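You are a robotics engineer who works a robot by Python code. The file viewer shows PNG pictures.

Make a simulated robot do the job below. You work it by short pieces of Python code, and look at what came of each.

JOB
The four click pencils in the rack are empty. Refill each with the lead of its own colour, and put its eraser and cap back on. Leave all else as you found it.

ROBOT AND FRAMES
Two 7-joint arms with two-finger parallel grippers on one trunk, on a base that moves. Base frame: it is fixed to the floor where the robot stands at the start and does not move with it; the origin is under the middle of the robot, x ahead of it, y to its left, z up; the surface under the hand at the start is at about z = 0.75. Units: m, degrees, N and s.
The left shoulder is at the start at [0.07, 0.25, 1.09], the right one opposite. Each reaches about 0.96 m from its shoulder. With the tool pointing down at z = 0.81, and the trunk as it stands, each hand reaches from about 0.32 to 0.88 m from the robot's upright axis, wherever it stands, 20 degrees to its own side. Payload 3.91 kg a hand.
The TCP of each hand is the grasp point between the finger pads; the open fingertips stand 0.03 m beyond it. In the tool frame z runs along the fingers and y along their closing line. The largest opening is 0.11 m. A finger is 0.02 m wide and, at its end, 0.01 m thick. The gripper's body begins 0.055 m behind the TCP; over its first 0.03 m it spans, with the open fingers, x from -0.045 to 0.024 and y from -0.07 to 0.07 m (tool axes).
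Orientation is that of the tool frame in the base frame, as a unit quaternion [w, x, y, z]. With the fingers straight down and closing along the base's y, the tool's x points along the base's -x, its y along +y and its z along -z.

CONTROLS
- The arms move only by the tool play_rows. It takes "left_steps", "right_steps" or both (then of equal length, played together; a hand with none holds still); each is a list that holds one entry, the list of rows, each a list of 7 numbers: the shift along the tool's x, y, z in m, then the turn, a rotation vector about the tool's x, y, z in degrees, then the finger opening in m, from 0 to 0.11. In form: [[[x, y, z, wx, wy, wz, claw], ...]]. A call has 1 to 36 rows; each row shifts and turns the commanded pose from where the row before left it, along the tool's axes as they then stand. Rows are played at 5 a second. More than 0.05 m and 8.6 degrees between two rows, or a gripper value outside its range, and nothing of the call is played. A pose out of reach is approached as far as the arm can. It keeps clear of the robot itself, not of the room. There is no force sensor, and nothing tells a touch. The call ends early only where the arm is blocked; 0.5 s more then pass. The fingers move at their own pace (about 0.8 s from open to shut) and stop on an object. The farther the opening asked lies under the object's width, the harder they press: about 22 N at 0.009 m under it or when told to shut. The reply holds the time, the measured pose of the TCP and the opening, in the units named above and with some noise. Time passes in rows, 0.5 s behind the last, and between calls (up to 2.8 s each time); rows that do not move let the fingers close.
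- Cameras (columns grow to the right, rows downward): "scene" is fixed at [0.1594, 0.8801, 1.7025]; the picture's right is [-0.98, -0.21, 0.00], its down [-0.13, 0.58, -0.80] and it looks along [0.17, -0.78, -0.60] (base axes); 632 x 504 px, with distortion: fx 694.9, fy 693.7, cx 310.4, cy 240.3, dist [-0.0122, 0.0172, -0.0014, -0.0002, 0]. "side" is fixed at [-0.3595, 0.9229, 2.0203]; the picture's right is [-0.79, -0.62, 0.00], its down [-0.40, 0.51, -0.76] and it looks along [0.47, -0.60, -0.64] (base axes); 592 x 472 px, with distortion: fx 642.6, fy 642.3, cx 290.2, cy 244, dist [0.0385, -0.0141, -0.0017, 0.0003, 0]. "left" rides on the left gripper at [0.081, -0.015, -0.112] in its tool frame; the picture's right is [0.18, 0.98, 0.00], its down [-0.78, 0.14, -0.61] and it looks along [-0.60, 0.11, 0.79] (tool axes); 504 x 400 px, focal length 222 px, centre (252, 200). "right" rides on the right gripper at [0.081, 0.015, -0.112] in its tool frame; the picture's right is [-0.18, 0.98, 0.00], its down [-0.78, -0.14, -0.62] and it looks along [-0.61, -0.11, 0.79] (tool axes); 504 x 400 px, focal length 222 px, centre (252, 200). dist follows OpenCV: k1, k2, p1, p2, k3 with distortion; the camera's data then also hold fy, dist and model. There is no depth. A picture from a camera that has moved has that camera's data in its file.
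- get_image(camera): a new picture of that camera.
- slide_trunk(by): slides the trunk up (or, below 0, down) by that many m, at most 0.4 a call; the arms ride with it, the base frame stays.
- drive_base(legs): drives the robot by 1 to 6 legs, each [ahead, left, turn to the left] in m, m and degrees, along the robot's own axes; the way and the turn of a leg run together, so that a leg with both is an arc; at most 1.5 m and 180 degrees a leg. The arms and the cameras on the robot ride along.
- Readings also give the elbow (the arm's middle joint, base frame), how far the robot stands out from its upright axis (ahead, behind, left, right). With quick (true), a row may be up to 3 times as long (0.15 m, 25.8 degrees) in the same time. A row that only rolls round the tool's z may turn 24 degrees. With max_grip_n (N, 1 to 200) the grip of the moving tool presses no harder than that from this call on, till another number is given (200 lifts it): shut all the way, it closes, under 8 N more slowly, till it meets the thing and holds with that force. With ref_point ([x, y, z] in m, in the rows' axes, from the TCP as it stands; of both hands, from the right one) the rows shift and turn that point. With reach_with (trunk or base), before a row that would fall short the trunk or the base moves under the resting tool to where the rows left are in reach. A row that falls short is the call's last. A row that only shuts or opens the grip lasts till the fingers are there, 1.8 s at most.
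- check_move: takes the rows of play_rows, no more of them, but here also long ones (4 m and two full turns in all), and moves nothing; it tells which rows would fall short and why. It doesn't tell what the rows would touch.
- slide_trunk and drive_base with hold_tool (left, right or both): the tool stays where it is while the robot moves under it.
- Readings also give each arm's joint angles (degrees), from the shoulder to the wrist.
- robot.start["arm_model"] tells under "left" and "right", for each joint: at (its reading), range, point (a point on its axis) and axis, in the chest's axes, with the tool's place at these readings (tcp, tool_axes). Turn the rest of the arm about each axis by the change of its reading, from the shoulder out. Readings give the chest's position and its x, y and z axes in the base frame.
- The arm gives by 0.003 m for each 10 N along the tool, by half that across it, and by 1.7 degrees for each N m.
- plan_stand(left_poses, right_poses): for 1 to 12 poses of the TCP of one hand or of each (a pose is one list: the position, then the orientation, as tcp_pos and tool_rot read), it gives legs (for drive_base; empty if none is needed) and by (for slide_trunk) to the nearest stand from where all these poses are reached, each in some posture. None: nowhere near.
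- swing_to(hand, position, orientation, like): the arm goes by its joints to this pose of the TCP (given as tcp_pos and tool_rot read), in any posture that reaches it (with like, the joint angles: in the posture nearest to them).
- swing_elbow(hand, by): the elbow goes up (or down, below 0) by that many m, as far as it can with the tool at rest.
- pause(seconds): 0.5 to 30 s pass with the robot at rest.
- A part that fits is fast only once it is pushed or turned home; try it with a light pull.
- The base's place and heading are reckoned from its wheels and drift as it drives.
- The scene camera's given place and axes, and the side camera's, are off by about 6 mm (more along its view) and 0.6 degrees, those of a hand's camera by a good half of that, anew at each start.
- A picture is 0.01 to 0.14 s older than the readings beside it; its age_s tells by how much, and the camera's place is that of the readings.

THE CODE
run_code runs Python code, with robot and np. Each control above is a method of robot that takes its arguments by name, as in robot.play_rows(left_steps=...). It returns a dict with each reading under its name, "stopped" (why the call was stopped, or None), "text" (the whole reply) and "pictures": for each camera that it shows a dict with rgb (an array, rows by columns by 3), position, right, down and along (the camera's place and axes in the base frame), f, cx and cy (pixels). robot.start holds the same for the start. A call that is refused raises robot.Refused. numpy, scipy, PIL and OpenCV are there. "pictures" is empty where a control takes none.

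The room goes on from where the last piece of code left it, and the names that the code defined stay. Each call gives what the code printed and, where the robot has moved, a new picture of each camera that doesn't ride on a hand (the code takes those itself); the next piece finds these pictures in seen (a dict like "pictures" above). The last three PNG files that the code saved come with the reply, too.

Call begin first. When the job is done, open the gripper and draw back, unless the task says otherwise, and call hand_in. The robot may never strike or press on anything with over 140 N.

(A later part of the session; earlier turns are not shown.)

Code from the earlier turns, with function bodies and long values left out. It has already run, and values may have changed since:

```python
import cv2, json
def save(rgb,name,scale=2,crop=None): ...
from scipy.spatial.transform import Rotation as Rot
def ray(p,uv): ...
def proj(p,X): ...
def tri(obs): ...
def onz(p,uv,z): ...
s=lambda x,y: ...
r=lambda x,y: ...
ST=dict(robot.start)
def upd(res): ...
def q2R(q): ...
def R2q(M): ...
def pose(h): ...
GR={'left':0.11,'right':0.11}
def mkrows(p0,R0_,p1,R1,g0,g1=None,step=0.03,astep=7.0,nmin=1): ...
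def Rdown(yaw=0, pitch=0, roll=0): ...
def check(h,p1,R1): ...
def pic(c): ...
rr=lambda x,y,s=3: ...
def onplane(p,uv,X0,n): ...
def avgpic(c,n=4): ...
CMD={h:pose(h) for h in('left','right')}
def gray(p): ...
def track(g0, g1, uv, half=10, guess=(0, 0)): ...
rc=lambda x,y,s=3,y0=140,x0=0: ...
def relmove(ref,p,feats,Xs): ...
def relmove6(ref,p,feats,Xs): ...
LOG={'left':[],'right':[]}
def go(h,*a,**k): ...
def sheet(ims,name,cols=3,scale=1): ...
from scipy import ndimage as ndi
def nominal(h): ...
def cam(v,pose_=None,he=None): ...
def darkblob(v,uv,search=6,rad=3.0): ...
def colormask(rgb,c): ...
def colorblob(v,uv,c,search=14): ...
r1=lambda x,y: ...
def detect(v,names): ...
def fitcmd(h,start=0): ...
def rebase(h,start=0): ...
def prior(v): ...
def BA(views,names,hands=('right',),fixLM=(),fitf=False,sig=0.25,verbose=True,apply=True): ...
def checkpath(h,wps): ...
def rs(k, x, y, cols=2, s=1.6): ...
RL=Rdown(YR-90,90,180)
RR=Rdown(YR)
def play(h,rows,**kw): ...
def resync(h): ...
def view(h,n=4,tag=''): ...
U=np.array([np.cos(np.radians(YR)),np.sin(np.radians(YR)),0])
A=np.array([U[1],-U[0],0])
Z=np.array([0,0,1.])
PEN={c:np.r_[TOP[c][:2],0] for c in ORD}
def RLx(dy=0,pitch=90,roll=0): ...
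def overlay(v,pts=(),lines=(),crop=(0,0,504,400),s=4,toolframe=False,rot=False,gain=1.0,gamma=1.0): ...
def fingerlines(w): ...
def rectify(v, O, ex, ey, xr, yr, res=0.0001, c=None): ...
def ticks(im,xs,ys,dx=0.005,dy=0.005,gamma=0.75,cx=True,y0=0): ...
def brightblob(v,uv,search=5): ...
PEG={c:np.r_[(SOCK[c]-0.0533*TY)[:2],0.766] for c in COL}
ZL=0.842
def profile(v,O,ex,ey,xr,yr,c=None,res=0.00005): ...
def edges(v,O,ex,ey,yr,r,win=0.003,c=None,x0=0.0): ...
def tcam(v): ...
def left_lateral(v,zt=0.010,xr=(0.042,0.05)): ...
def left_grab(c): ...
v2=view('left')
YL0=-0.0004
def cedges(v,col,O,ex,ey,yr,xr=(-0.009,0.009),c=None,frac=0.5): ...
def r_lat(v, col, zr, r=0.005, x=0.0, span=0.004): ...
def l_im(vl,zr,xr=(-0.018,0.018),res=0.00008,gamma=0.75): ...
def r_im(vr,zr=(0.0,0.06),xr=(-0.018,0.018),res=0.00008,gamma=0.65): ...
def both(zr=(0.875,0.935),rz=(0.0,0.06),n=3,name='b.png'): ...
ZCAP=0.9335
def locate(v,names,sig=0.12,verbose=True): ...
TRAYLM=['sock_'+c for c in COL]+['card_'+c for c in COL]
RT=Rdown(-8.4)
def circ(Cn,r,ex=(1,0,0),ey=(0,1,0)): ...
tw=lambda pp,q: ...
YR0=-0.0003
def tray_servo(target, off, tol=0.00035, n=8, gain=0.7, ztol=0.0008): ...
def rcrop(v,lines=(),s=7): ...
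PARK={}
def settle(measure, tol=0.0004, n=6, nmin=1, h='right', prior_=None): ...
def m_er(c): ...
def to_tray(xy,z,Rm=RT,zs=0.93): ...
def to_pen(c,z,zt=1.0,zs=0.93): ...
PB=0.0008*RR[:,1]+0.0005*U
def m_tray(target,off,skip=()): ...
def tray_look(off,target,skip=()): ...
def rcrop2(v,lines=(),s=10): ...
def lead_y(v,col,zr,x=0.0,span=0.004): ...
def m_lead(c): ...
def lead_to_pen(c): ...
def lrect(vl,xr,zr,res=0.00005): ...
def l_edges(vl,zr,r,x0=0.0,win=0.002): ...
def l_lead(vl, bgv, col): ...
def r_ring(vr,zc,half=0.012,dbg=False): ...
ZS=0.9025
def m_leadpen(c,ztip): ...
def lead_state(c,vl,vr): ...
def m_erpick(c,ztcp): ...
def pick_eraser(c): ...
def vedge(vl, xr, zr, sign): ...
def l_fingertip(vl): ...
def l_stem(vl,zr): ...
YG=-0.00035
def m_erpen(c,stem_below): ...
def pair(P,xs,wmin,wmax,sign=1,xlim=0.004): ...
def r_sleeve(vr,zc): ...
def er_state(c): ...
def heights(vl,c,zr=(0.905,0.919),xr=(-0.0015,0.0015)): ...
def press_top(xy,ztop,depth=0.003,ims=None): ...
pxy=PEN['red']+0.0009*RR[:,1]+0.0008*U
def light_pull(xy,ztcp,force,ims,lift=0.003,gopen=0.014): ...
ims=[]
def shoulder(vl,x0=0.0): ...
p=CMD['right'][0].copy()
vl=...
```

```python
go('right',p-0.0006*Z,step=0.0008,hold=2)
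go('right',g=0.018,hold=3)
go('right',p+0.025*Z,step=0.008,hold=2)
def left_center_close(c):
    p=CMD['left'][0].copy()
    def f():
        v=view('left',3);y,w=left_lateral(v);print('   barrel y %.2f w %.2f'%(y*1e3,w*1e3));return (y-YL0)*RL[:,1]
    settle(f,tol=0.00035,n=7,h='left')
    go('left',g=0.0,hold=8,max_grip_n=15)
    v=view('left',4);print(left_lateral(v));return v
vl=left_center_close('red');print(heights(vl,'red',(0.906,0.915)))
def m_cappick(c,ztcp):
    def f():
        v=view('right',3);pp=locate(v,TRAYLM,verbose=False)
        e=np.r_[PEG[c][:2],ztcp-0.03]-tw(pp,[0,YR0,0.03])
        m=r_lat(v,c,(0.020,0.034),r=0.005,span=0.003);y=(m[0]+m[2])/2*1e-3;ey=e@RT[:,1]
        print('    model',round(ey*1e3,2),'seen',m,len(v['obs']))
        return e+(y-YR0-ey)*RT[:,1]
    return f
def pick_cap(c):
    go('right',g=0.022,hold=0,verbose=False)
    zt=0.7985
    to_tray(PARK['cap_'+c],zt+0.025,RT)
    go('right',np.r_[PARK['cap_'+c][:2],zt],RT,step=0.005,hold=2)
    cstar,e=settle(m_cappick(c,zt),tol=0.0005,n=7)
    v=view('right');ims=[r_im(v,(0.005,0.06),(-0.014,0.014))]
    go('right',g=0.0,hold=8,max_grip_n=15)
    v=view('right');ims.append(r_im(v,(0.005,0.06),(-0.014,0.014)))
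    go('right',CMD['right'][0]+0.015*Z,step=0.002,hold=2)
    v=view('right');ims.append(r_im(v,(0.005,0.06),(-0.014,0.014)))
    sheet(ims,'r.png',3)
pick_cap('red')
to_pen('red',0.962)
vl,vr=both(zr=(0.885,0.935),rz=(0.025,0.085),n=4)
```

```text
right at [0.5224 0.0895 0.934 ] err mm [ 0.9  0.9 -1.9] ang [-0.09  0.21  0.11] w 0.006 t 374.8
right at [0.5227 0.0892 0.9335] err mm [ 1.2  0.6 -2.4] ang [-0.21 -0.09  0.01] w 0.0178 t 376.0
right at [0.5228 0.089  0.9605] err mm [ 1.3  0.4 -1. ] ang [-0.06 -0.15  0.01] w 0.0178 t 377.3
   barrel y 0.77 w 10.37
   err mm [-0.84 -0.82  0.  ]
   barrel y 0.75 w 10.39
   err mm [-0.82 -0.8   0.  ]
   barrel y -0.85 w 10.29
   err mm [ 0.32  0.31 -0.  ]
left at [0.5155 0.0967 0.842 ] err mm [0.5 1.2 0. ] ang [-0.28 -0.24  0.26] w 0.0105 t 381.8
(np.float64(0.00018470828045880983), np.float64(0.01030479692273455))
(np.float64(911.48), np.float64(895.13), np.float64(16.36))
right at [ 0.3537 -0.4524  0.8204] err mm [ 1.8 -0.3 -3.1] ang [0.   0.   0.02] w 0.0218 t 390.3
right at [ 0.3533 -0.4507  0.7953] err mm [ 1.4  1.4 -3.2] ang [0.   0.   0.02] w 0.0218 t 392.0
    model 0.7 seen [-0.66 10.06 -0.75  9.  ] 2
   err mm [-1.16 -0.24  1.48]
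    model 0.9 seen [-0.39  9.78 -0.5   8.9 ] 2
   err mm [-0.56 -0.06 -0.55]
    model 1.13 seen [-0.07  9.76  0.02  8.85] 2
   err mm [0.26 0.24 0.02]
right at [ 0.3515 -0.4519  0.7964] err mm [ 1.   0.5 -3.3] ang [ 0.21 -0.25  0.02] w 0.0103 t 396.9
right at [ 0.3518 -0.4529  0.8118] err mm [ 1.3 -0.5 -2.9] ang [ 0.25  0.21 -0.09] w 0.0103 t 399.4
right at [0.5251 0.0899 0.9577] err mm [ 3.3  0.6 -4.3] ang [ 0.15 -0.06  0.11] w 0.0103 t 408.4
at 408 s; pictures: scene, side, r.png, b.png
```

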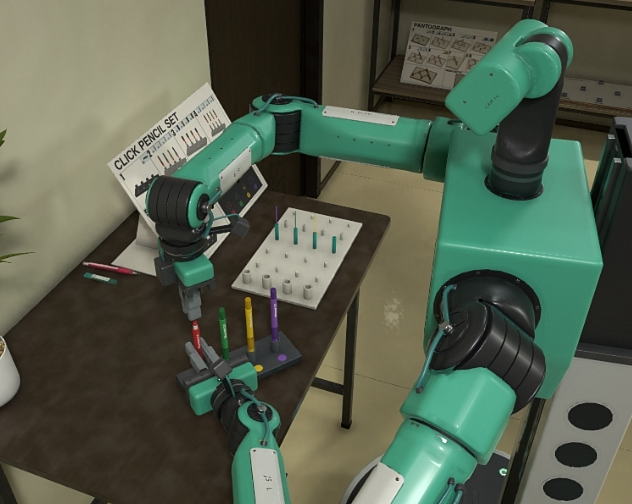

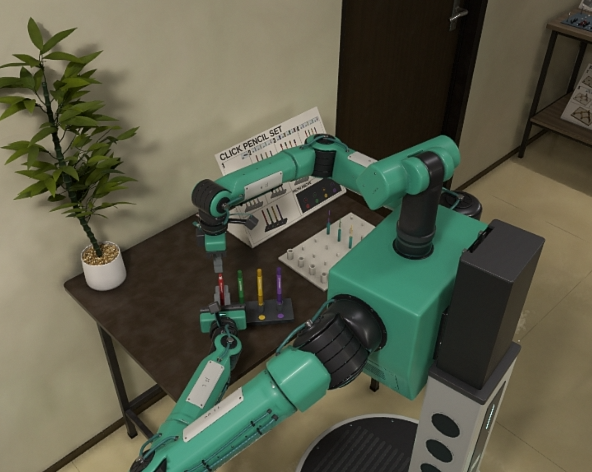

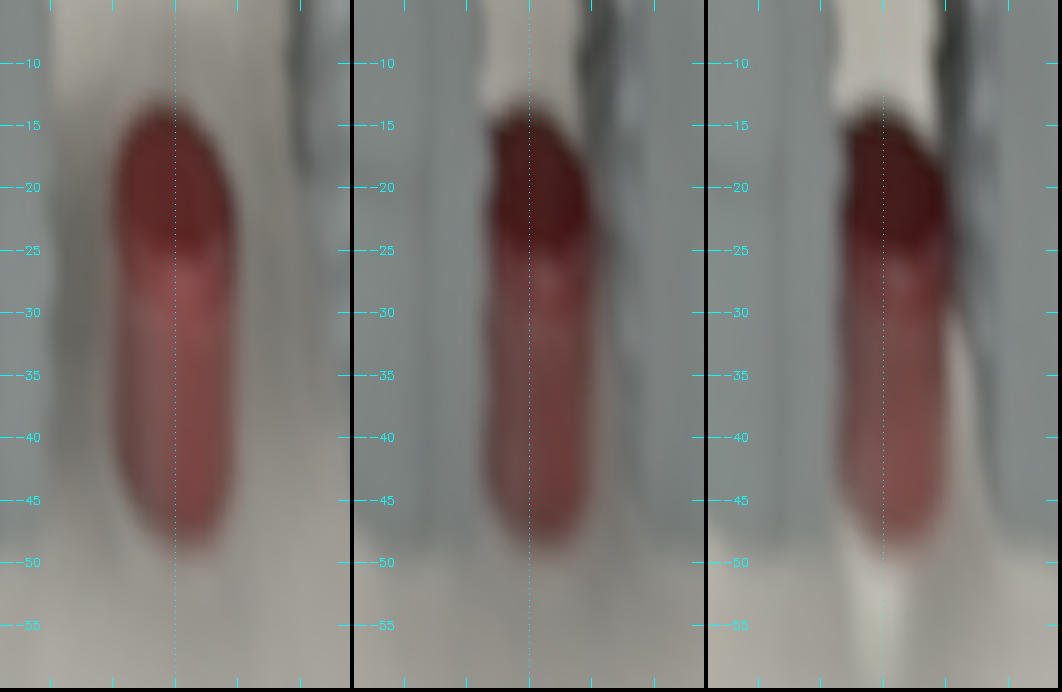

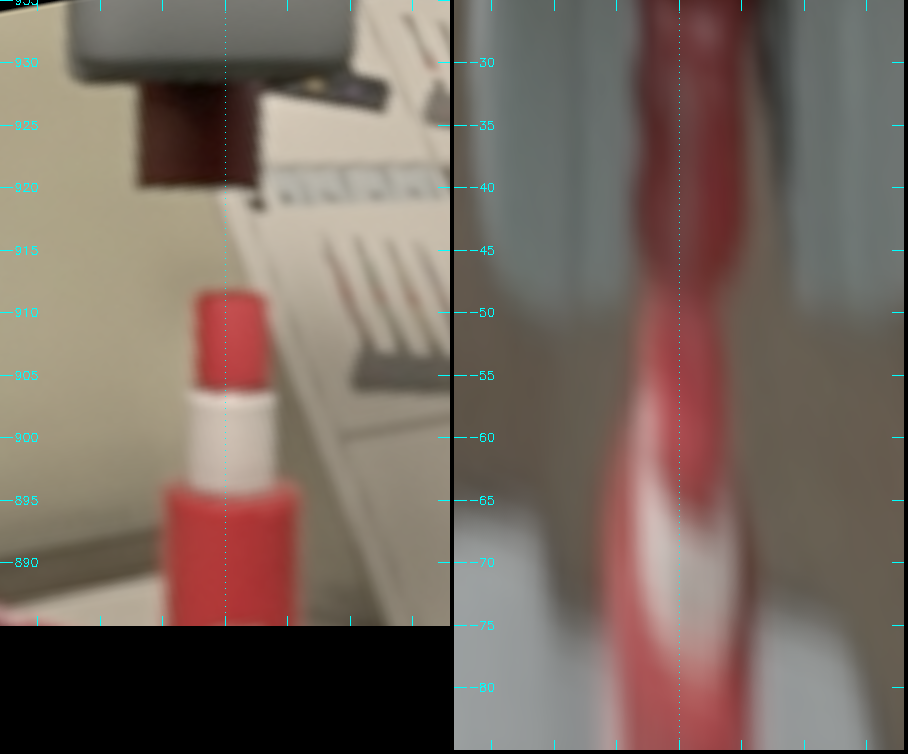

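```python
def qrows(p0,R0_,p1,R1,g,step,astep,nmin):
    rv=Rot.from_matrix(R0_.T@R1).as_rotvec()
    n=int(max(nmin,np.ceil(np.linalg.norm(p1-p0)/step-1e-6),np.ceil(np.degrees(np.linalg.norm(rv))/astep)))
    rows=[];p=p0.copy();Rc=R0_.copy()
    for i in range(1,n+1):
        pt=p0+(p1-p0)*i/n;Rt=R0_@Rot.from_rotvec(rv*i/n).as_matrix()
        d=np.round(Rc.T@(pt-p),4);w=np.degrees(Rot.from_matrix(Rc.T@Rt).as_rotvec())
        w=np.where(np.abs(w)<0.07,0,np.round(w,1))
        rows.append([float(x) for x in list(d)+list(w)+[g]]);p=p+Rc@d;Rc=Rc@Rot.from_rotvec(np.radians(w)).as_matrix()
    return rows,p,Rc
def go(h,p1=None,R1=None,g=None,step=0.03,astep=7.0,nmin=1,hold=2,verbose=True,**kw):
    p0,R0_=CMD[h]
    p1=p0 if p1 is None else np.array(p1,float);R1=R0_ if R1 is None else R1
    g=GR[h] if g is None else g
    rows,pe,Re=qrows(p0,R0_,p1,R1,g,step,astep,nmin);rows+=[[0,0,0,0,0,0,g]]*hold
    res=play(h,rows,**kw);GR[h]=g;CMD[h]=(pe,Re);p,Rm=pose(h)
    if res['stopped']:
        print(res['text']);CMD[h]=(p,Rm);raise RuntimeError('stopped')
    LOG[h].append((pe.copy(),Re.copy(),p,Rm))
    if verbose: print(h,'at',p,'err mm',((p-pe)*1000).round(1),'ang',np.degrees(Rot.from_matrix(Rm@Re.T).as_rotvec()).round(2),'w',ST[h+'_gripper_width'],'t',ST['time_s'])
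    return res
def trim(h,n=4,axis=Z):
    p,Rm=CMD[h];ds=[];rs_=[]
    for i in range(n):
        go(h,p+axis*(0.003 if i%2==0 else 0),hold=3,verbose=False);q,Rq=pose(h);ds.append(q-CMD[h][0]);rs_.append(Rq@CMD[h][1].T)
    d=np.mean(ds,0);r=Rot.from_matrix(rs_).mean()
    print(' trim',h,(d*1e3).round(1),np.degrees(r.as_rotvec()).round(2))
    CMD[h]=(CMD[h][0]+d,CMD[h][1]);return d
trim('right',6)
go('right',PEN['red']+PB+0.962*Z,RR,hold=3)
def l_part(vl,zr,r):
    return l_edges(vl,zr,r,x0=0.0,win=0.004)
def l_dark(vl,zr,wmin,wmax,xlim=0.004):
    im,xs,zs=lrect(vl,(-0.011,0.011),zr);return pair(im.mean((0,2)),xs,wmin,wmax,-1,xlim)
def m_cappen(c,below=0.0088):
    def f():
        vl,vr=both(name=None,n=3)
        ys,w=l_edges(vl,(0.8975,0.9010),0.0035);zc=CMD['right'][0][2]
        zb=vedge(vl,(-0.003,0.0),(zc-0.03-below-0.004,zc-0.03-below+0.004),1)
        yl,wl=l_dark(vl,(zb+0.001,zb+0.0045),0.009,0.0106)
        yr,wr=r_sleeve(vr,zc-ZS+0.001);me=r_lat(vr,c,(zc-0.910+0.001,zc-0.910+0.007),r=0.003,span=0.002);mb=r_lat(vr,c,(zc-ZS+0.020,zc-ZS+0.028),r=0.0053)
        print('    L sleeve %.2f cap %.2f (w %.1f) bottom %.4f cmd %.4f| R sleeve %.2f (w %.1f) barrel'%(ys*1e3,yl*1e3,wl*1e3,zb,zc,yr*1e3,wr*1e3),mb)
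        f.zb=zb-zc
        return (yl-ys)*U+((yr+mb[2]*1e-3)/2-YG)*RR[:,1]
    return f
f=m_cappen('red')
cstar,e=settle(f,tol=0.0005,n=7,nmin=5)
print((cstar-PEN['red'])@RR[:,1],(cstar-PEN['red'])@U)
vl,vr=both(zr=(0.885,0.935),rz=(0.025,0.085),n=4)
```

```text
trim right [ 1.5  1.4 -3.4] [-0.05 -0.08  0.3 ]
right at [0.5198 0.0888 0.9621] err mm [-2.  -0.6  0.1] ang [-0.17 -0.19  0.37] w 0.0103 t 417.7
    L sleeve 0.51 cap 1.87 (w 10.0) bottom 0.9241 cmd 0.9620| R sleeve -0.65 (w 7.8) barrel [-1.01  9.88 -0.53 10.65]
   err mm [1.14 0.78 0.  ]
    L sleeve 0.51 cap -0.25 (w 10.0) bottom 0.9241 cmd 0.9620| R sleeve -0.38 (w 7.5) barrel [-0.79 10.27 -0.45 10.4 ]
   err mm [-0.5  -0.58 -0.  ]
    L sleeve 0.51 cap 0.67 (w 10.0) bottom 0.9241 cmd 0.9620| R sleeve -0.75 (w 8.0) barrel [-1.04  9.93 -0.63 10.45]
   err mm [ 0.36 -0.13  0.  ]
    L sleeve 0.50 cap 0.65 (w 10.1) bottom 0.9248 cmd 0.9620| R sleeve -0.15 (w 7.1) barrel [-0.67 10.04 -0.35 10.5 ]
   err mm [0.04 0.18 0.  ]
    L sleeve 0.51 cap 1.12 (w 10.1) bottom 0.9253 cmd 0.9620| R sleeve -0.28 (w 7.0) barrel [-0.98  9.91 -0.53 10.55]
   err mm [0.48 0.39 0.  ]
0.0004496632009598913 0.0017559071345652183
at 425 s; pictures: scene, side, b.png
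```

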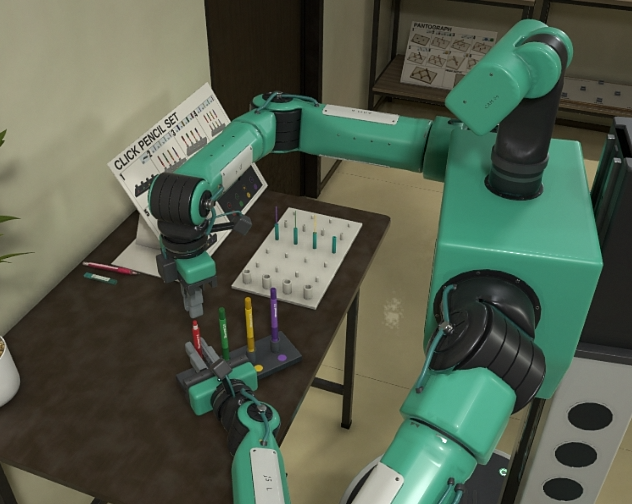

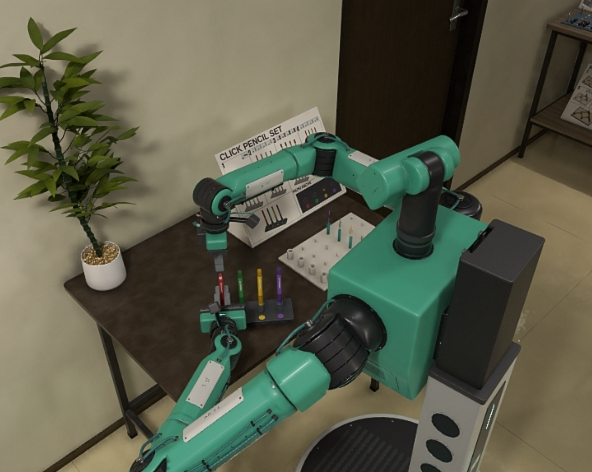

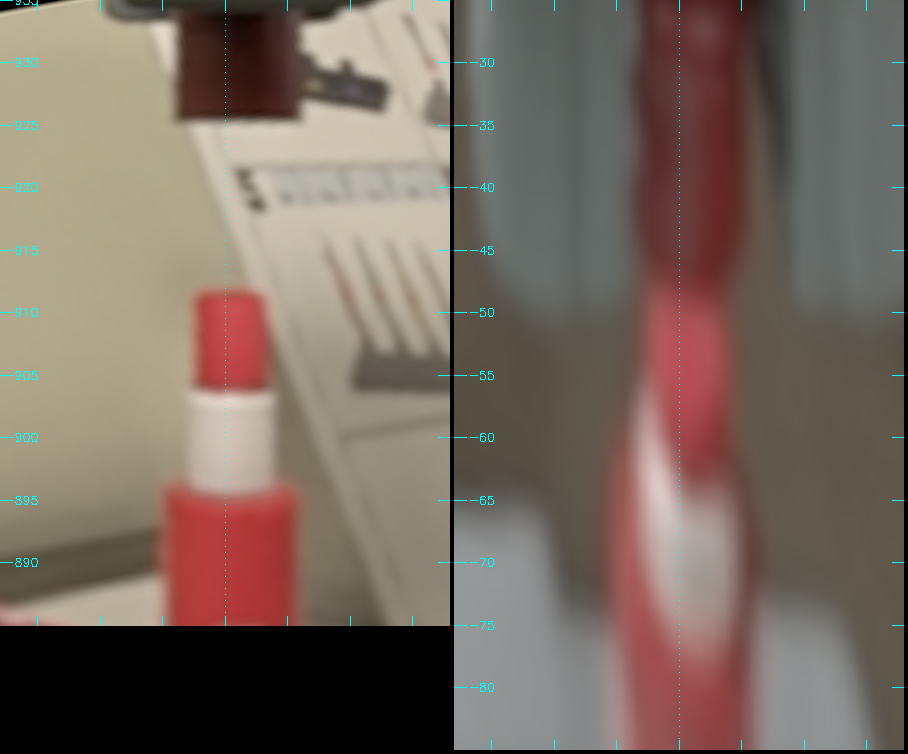

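```python
def cap_state(c,zoff):
    vl,vr=both(name=None,n=3)
    yb,w=l_edges(vl,(0.886,0.892),0.0053);zc=CMD['right'][0][2];zf=l_fingertip(vl)
    yl,wl=l_edges(vl,(zf-0.005,zf-0.0015),0.005,x0=yb,win=0.0025)
    mb=r_lat(vr,c,(max(0.058,zc-0.888),max(0.058,zc-0.888)+0.008),r=0.0053)
    lag=zf-(zc-zoff)
    print('  cmd %.4f finger %.4f lag %.1f dU %.2f dA %.2f w %s'%(zc,zf,lag*1e3,(yl-yb)*1e3,mb[2]-YG*1e3,ST['right_gripper_width']))
    return vl,vr,lag
ims=[];lag0=None
for z in(0.9505,0.947,0.9425,0.9398,0.938,0.935):
    go('right',np.r_[cstar[:2],z],step=0.001 if z<0.95 else 0.003,hold=2,verbose=False)
    vl,vr,lag=cap_state('red',0.03);ims.append(l_im(vl,(0.885,0.925),(-0.010,0.012),gamma=0.6))
    if lag0 is None:lag0=lag
    if lag>lag0+0.0015:print('lagging');break
sheet(ims,'b.png',6)
```

```text
cmd 0.9505 finger 0.9218 lag 1.3 dU -0.29 dA 0.35 w 0.0103
  cmd 0.9470 finger 0.9184 lag 1.4 dU -0.55 dA 0.37 w 0.0103
  cmd 0.9425 finger 0.9131 lag 0.5 dU 0.07 dA 0.65 w 0.0103
  cmd 0.9398 finger 0.9107 lag 0.8 dU -0.69 dA 0.50 w 0.0103
  cmd 0.9380 finger 0.9086 lag 0.6 dU -0.40 dA 0.27 w 0.0103
  cmd 0.9350 finger 0.9043 lag -0.7 dU -0.35 dA 0.30 w 0.0103
at 434 s; pictures: scene, side, b.png
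```

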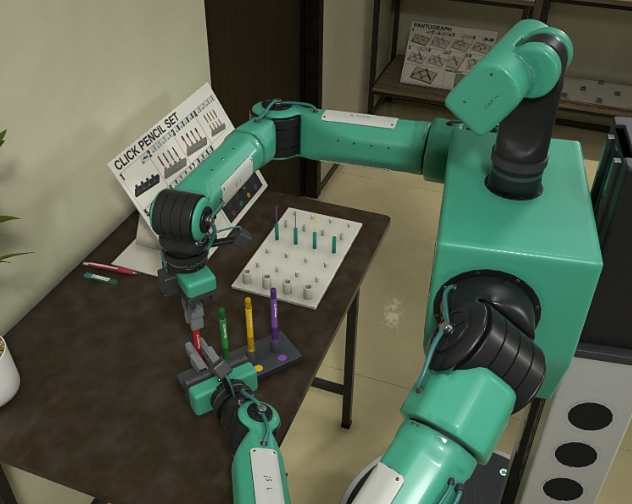

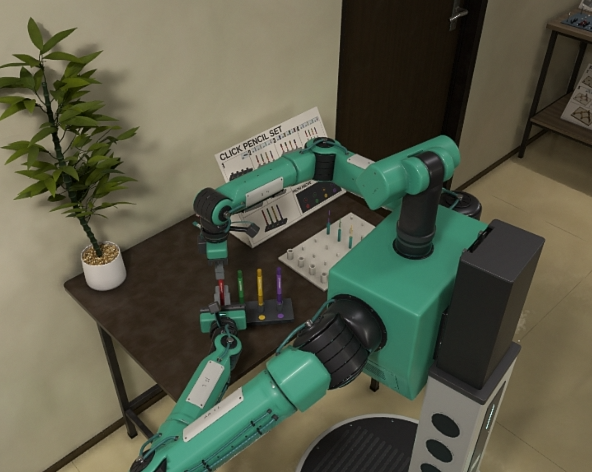

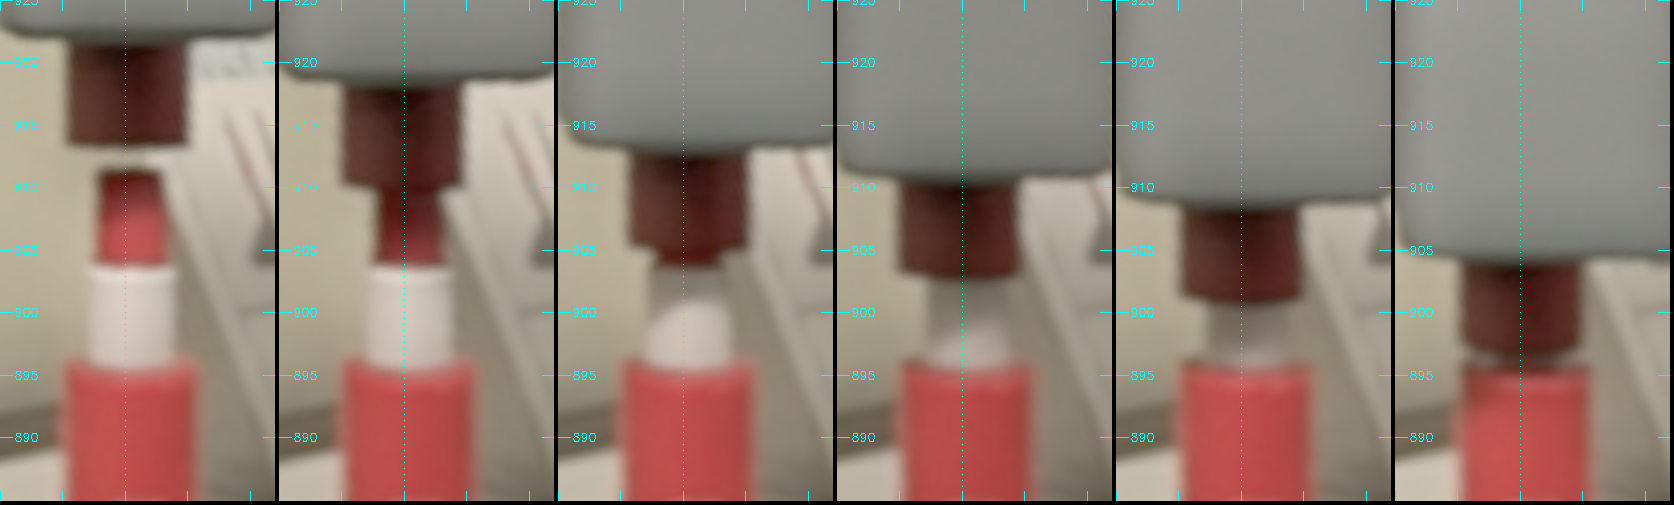

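```python
ims=[]
for z in(0.9325,0.930):
    go('right',np.r_[cstar[:2],z],step=0.001,hold=2,verbose=False)
    vl,vr,lag=cap_state('red',0.03);ims.append(l_im(vl,(0.875,0.925),(-0.010,0.012),gamma=0.6))
go('right',np.r_[cstar[:2],0.933],step=0.001,hold=1,verbose=False)
go('left',g=0.02,hold=4)
p=CMD['right'][0].copy()
def textz(vl0,vl1):
    # vertical shift of the barrel's lettering between two left views
    a,xs,zs=lrect(vl0,(-0.007,0.009),(0.866,0.890),0.0001);b,_,_=lrect(vl1,(-0.010,0.012),(0.860,0.896),0.0001)
    r=cv2.matchTemplate(b.min(2),a.min(2)[:,40:-40],cv2.TM_CCOEFF_NORMED);j,i=np.unravel_index(r.argmax(),r.shape)
    return round((60-j)*0.1,1),round((i-70)*0.1,1),round(float(r.max()),2)
v0_=view('left',3);ims.append(l_im(v0_,(0.875,0.925),(-0.010,0.012),gamma=0.6))
go('right',p+0.0028*Z,step=0.0007,hold=2,verbose=False)
v1_=view('left',3);ims.append(l_im(v1_,(0.875,0.925),(-0.010,0.012),gamma=0.6));print('pencil rose',textz(v0_,v1_),'finger rose',(l_fingertip(v1_)-l_fingertip(v0_))*1e3)
go('right',p-0.0008*Z,step=0.0007,hold=2,verbose=False)
go('right',g=0.024,hold=3)
go('right',p+0.035*Z,step=0.008,hold=2)
vl=view('left',4);ims.append(l_im(vl,(0.875,0.925),(-0.010,0.012)));ims.append(l_im(v2,(0.875,0.925),(-0.010,0.012)))
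print(heights(vl,'red',(0.909,0.92),(-0.003,-0.001)),heights(v2,'red',(0.909,0.92),(-0.003,-0.001)))
sheet(ims,'b.png',6)
```

```text
cmd 0.9325 finger 0.9026 lag 0.0 dU -0.48 dA 0.47 w 0.0103
  cmd 0.9300 finger 0.9023 lag 2.2 dU -0.62 dA 0.40 w 0.0103
left at [0.5145 0.0975 0.8414] err mm [-0.5  2.  -0.6] ang [ 0.15 -0.06  0.26] w 0.0201 t 439.8
pencil rose (np.float64(0.0), np.float64(0.0), 1.0) finger rose 2.188051452947093
right at [0.5217 0.0892 0.9319] err mm [-1.3 -0.7 -0.3] ang [0.   0.   0.11] w 0.0242 t 444.9
right at [0.5224 0.0913 0.9688] err mm [-0.6  1.4  0.8] ang [ 0.04 -0.11  0.11] w 0.0242 t 446.5
(np.float64(914.99), np.float64(894.12), np.float64(20.87)) (np.float64(914.51), np.float64(893.48), np.float64(21.04))
at 447 s; pictures: scene, side, b.png
```

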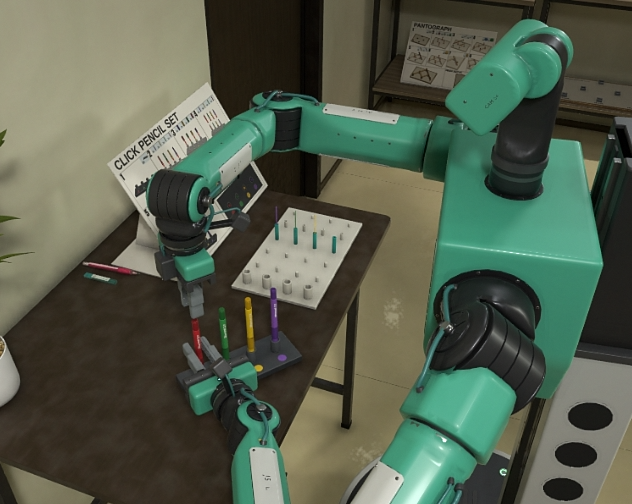

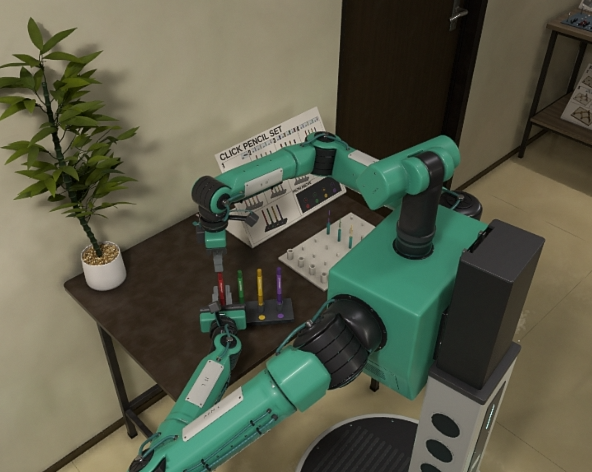

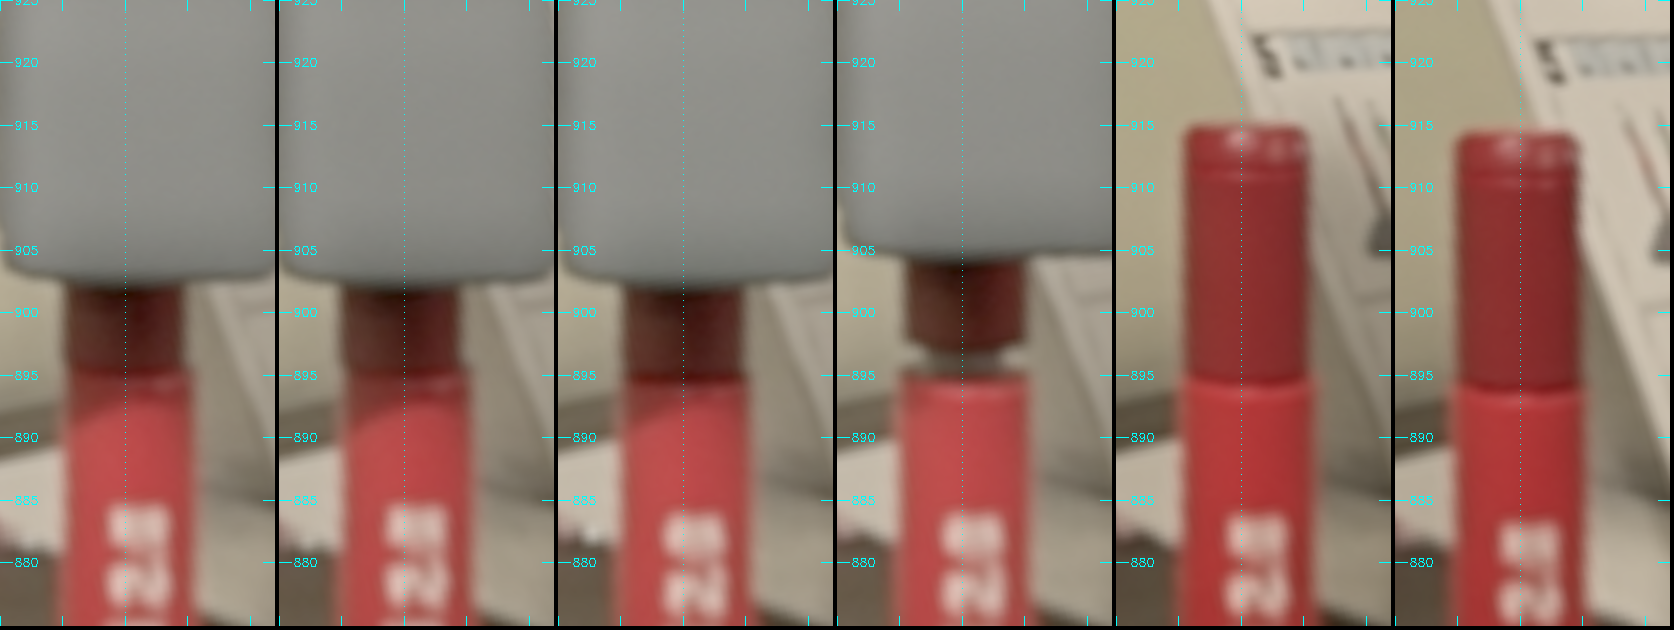

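```python
ims=[]
pxy=PEN['red']+0.0005*RR[:,1]+0.0008*U
press_top(pxy,0.9135,0.004,ims)
vl=view('left',4);ims.append(l_im(vl,(0.885,0.92),(-0.010,0.012)));print(heights(vl,'red',(0.909,0.92),(-0.003,-0.001)))
def m_cap(c):
    def f():
        vr=view('right',3);m=r_lat(vr,c,(0.016,0.026));print('   ',m)
        return ((m[0]+m[2])/2*1e-3-YR0)*RR[:,1]
    return f
def nb_shift(v0,v1,side=1):
    # shift of the neighbouring pencil between two left views
    a,xs,zs=lrect(v0,(side*0.05-0.008,side*0.05+0.008),(0.866,0.918),0.0001);b,_,_=lrect(v1,(side*0.05-0.011,side*0.05+0.011),(0.862,0.922),0.0001)
    r=cv2.matchTemplate(b,a,cv2.TM_CCOEFF_NORMED);j,i=np.unravel_index(r.argmax(),r.shape);return round((40-j)*0.1,1),round((i-30)*0.1,1)
def lift_test(c,xy,z,meas,force,ims,gopen=0.024,side=1):
    go('right',g=gopen,hold=1,verbose=False)
    go('right',np.r_[xy[:2],z],step=0.006,hold=2,verbose=False)
    settle(meas,tol=0.0004)
    go('right',g=0.0,hold=14,max_grip_n=force)
    p=CMD['right'][0].copy()
    v0_=view('left',3);ims.append(l_im(v0_,(0.885,0.92),(-0.010,0.012),gamma=0.6))
    go('right',p+0.0024*Z,step=0.0006,hold=2,verbose=False)
    v1_=view('left',3);ims.append(l_im(v1_,(0.885,0.92),(-0.010,0.012),gamma=0.6))
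    t=textz(v0_,v1_);print('pencil rose',t,'finger rose',((l_fingertip(v1_)-l_fingertip(v0_))*1e3).round(1),'neighbour',nb_shift(v0_,v1_,side))
    go('right',p-0.0006*Z,step=0.0006,hold=2,verbose=False)
    return t[0]
lift_test('red',pxy,0.9345,m_cap('red'),3,ims)
go('right',g=0.024,hold=3)
go('right',CMD['right'][0]+0.035*Z,step=0.008,hold=2)
vl=view('left',4);ims.append(l_im(vl,(0.885,0.92),(-0.010,0.012)));print(heights(vl,'red',(0.909,0.92),(-0.003,-0.001)))
sheet(ims,'b.png',6)
```

```text
press cmd 0.9430 finger 0.9148 lag 3.2
  press cmd 0.9400 finger 0.9137 lag 5.2
(np.float64(915.08), np.float64(894.19), np.float64(20.89))
    [-0.57  9.65 -0.75  9.1 ]
   err mm [ 0.25 -0.26 -0.  ]
right at [0.5219 0.0892 0.9354] err mm [-0.4 -0.2  0.9] ang [-0.04  0.11  0.11] w 0.0106 t 459.5
pencil rose (np.float64(1.8), np.float64(0.6), 0.99) finger rose 1.9 neighbour (np.float64(0.0), np.float64(0.0))
right at [0.5223 0.0896 0.9333] err mm [ 0.   0.2 -0.6] ang [-0.15  0.06  0.11] w 0.024 t 463.5
right at [0.5209 0.0889 0.9683] err mm [-1.4 -0.5 -0.6] ang [-0.15  0.06  0.11] w 0.024 t 465.1
(np.float64(915.19), np.float64(894.41), np.float64(20.78))
at 465 s; pictures: scene, side, b.png
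```

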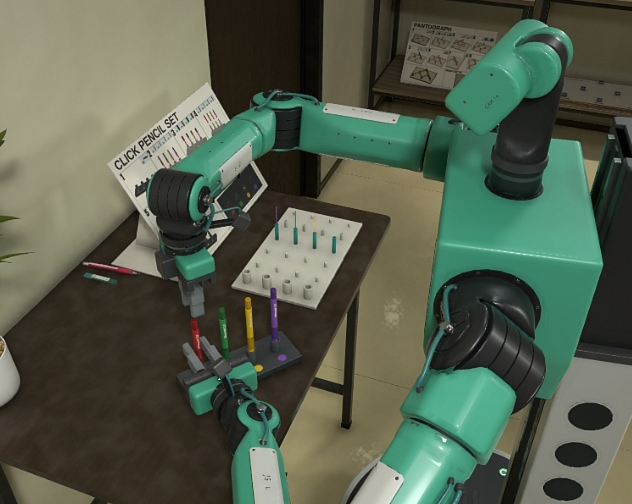

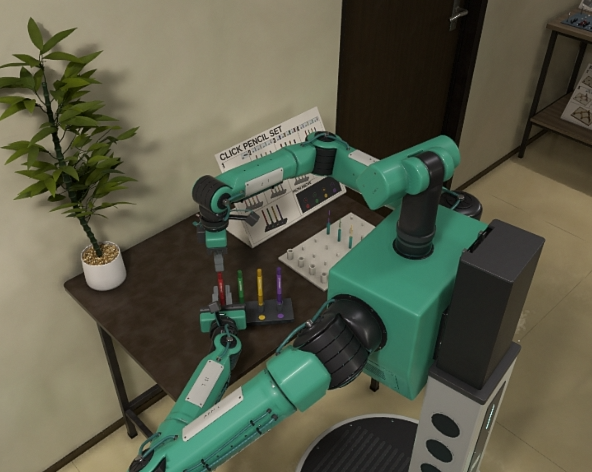

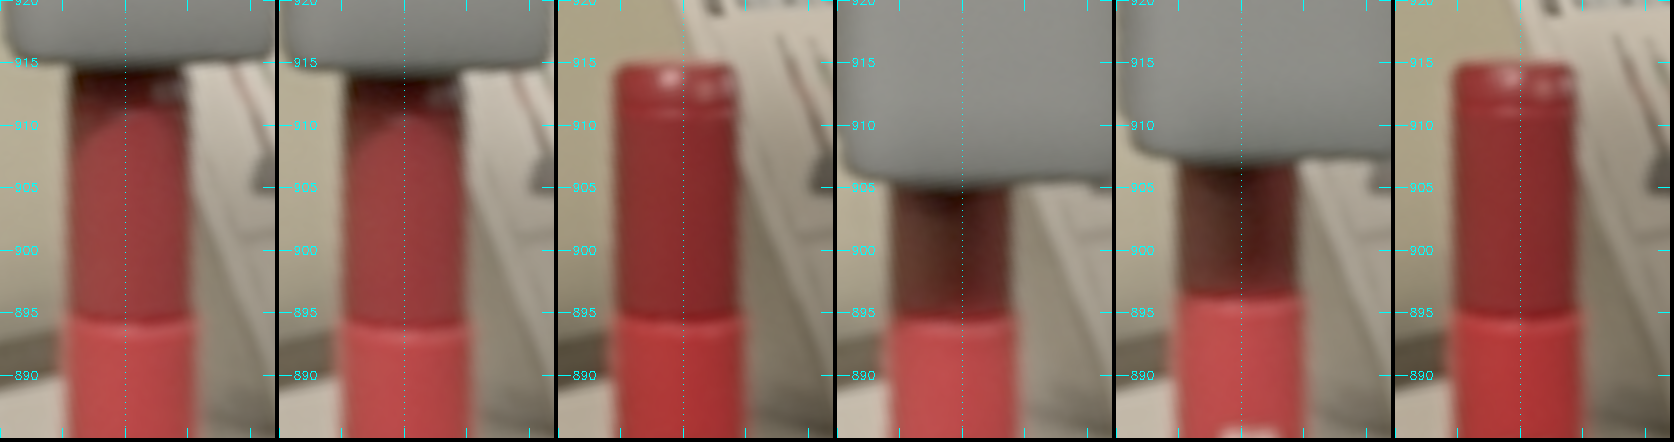

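```python
ims=[]
press_top(pxy,0.9135,0.003,ims)
vl=view('left',4);ims.append(l_im(vl,(0.885,0.92),(-0.010,0.012)));print(heights(vl,'red',(0.909,0.92),(-0.003,-0.001)))
go('right',PEN['red']+1.0*Z,g=0.026,hold=0)
def left_to(c):
    p=CMD['left'][0].copy()
    go('left',g=0.034,hold=2,verbose=False)
    go('left',p-0.05*A,step=0.015,hold=0,verbose=False)
    t=checkpath('left',[(PEN[c]-0.06*A+ZL*Z,RL),(PEN[c]-0.01*A+ZL*Z,RL)]);assert 'every row' in t,t
    go('left',PEN[c]-0.06*A+ZL*Z,RL,step=0.02,hold=2)
    trim('left',4)
    go('left',PEN[c]-0.010*A+ZL*Z,RL,step=0.012,hold=3)
    print(ST['left_joint angles'],ST['left_elbow'])
    return left_center_close(c)
REF={}
REF['green_cap']=left_to('green')
ims.append(l_im(REF['green_cap'],(0.885,0.92),(-0.010,0.012)));print(heights(REF['green_cap'],'green',(0.909,0.92),(-0.003,-0.001)))
sheet(ims,'b.png',6)
save(REF['green_cap']['rgb'],'l.png',3,(60,0,460,240))
```

```text
press cmd 0.9430 finger 0.9149 lag 3.3
  press cmd 0.9410 finger 0.9146 lag 5.0
(np.float64(915.01), np.float64(894.26), np.float64(20.75))
right at [0.5203 0.0865 0.9997] err mm [-1.7 -2.  -0.3] ang [-0.32 -0.13  0.01] w 0.026 t 472.5
left at [0.4446 0.0995 0.8429] err mm [-0.   2.8  0.9] ang [0.29 0.05 0.19] w 0.0337 t 476.1
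 trim left [0.  0.6 0.1] [0.15 0.   0.3 ]
left at [0.4799 0.0603 0.8431] err mm [ 0.4 -0.6  1.1] ang [0.11 0.04 0.01] w 0.0337 t 481.4
[38.4, 50.9, -79.0, 128.5, -49.8, -30.5, -82.7] [0.238, 0.5501, 0.8833]
   barrel y -0.95 w 10.77
   err mm [ 0.4   0.39 -0.  ]
   barrel y 0.54 w 10.77
   err mm [-0.67 -0.66  0.  ]
   barrel y -0.31 w 10.81
   err mm [-0.06 -0.06  0.  ]
left at [0.4803 0.0609 0.8426] err mm [ 0.7 -0.   0.6] ang [ 0.01 -0.18  0.04] w 0.0107 t 486.7
(np.float64(0.00040049730101304705), np.float64(0.010816418919357914))
(np.float64(914.6), np.float64(893.49), np.float64(21.11))
at 487 s; pictures: scene, side, b.png, l.png
```

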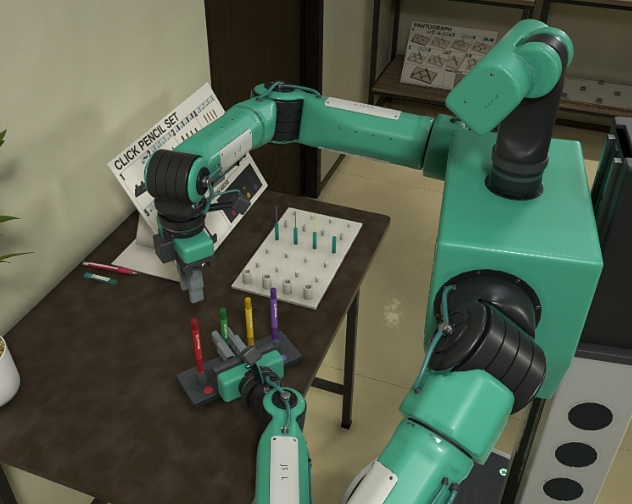

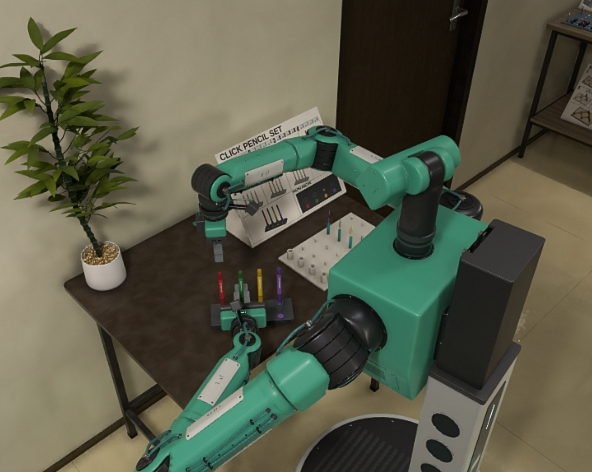

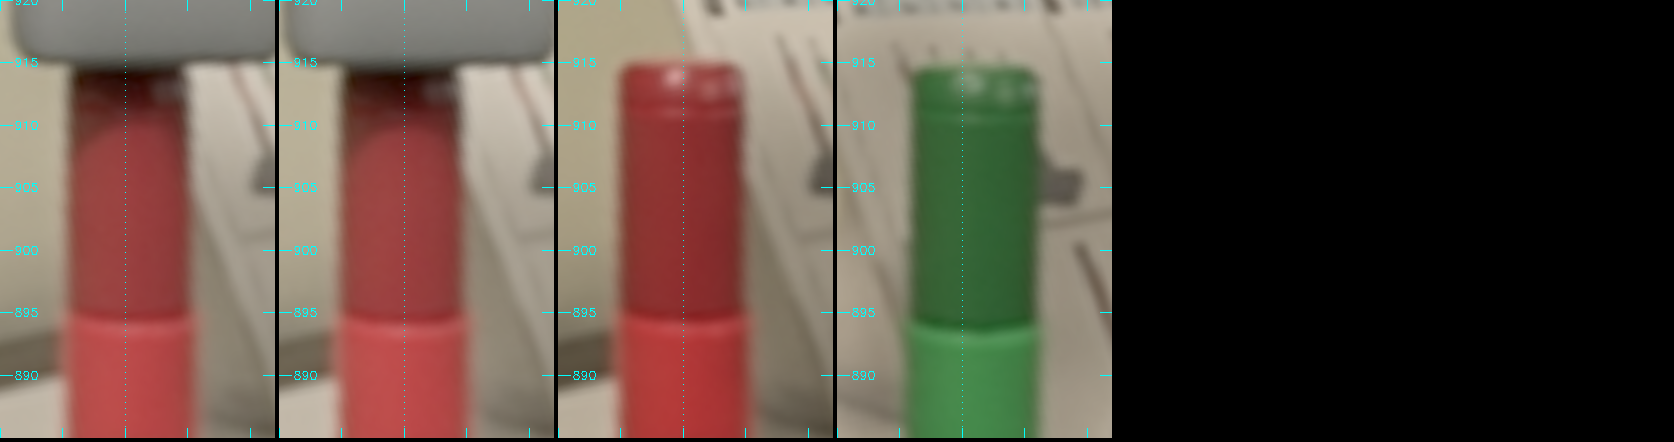

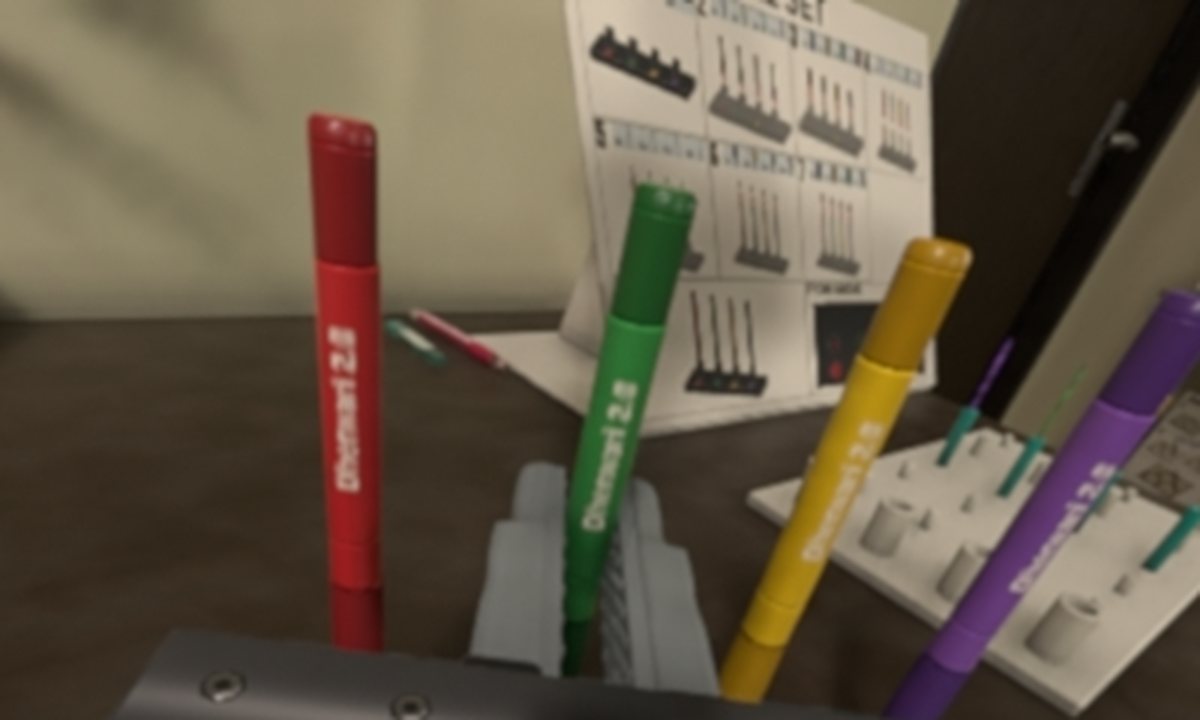

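```python
def l_finger_y(vl,w):
    # centre of the right hand's fingers across the left view (left tool y, from the pencil's axis)
    zc=CMD['right'][0][2]-0.03
    im,xs,zs=lrect(vl,(-0.016,0.021),(zc+0.005,zc+0.012));G=np.linalg.norm(ndi.gaussian_filter1d(im.mean(0),4,axis=0,order=1),axis=1)
    a=xs[np.argmax(G*((xs>-0.0135)&(xs<-0.006)))];b=xs[np.argmax(G*((xs>0.0105)&(xs<0.019)))]
    D=0.1243;cy=-0.0167
    b_=(b-cy)*(D-w/2-0.010)/D+cy;a_=(a-cy)*(D+w/2)/D+cy
    return (a_+b_)/2,b_-a_
def take_cap(c):
    go('right',PEN[c]+PB+0.99*Z,RR,g=0.026,hold=1,verbose=False)
    trim('right',4)
    go('right',PEN[c]+PB+0.95*Z,RR,step=0.015,hold=1,verbose=False)
    go('right',PEN[c]+PB+ZCAP*Z,RR,step=0.006,hold=2)
    def f():
        vl,vr=both(name=None);m=r_lat(vr,c,(0.016,0.026));yf,wf=l_finger_y(vl,0.026);yb,wb=l_edges(vl,(0.886,0.892),0.0053)
        print('   ',m,'finger %.2f w %.1f barrel %.2f'%(yf*1e3,wf*1e3,yb*1e3))
        du=(yf-yb) if abs(wf-0.0196)<0.001 else 0
        return ((m[0]+m[2])/2*1e-3-YR0)*RR[:,1]+du*U
    cst,e=settle(f,tol=0.0005,n=6)
    go('right',g=0.0,hold=8,max_grip_n=15)
    assert 0.0095<ST['right_gripper_width']<0.0108
    vl,vr=both(name=None);ims=[l_im(vl,(0.885,0.935),(-0.012,0.016))]
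    go('right',np.r_[cst[:2],ZCAP+0.006],step=0.001,hold=2,verbose=False)
    vl,vr=both(name=None);ims+=[l_im(vl,(0.885,0.935),(-0.012,0.016))]
    go('right',np.r_[cst[:2],ZCAP+0.024],step=0.002,hold=3)
    vl,vr=both(name=None,n=4);ims+=[l_im(vl,(0.885,0.935),(-0.012,0.016)),r_im(vr,(0.015,0.075),(-0.014,0.014),0.000096)]
    REF[c+'_er']=vl;REF[c+'_xy']=cst.copy()
    sheet(ims,'b.png',4)
    return vl,vr
vl,vr=take_cap('green')
print(heights(vl,'green',(0.906,0.914)))
```

```text
trim right [-0.4 -0.4 -0. ] [-0.32 -0.13  0.01]
right at [0.4853 0.054  0.936 ] err mm [-1.  -0.7  2.5] ang [-0.32 -0.13  0.01] w 0.026 t 493.4
    [ 0.68 10.67  0.7   9.3 ] finger -0.28 w 19.8 barrel 0.66
   err mm [-1.37  0.05  0.  ]
    [-0.29 10.    0.02  9.85] finger 0.90 w 20.1 barrel 0.63
   err mm [0.07 0.3  0.  ]
right at [0.4852 0.0547 0.9345] err mm [ 0.3 -0.1  1. ] ang [-0.09  0.21  0.01] w 0.0102 t 497.0
right at [0.4852 0.055  0.9575] err mm [ 0.3  0.1 -0. ] ang [-0.09  0.21  0.01] w 0.0102 t 501.2
(np.float64(910.78), np.float64(894.24), np.float64(16.54))
at 501 s; pictures: scene, side, b.png
```

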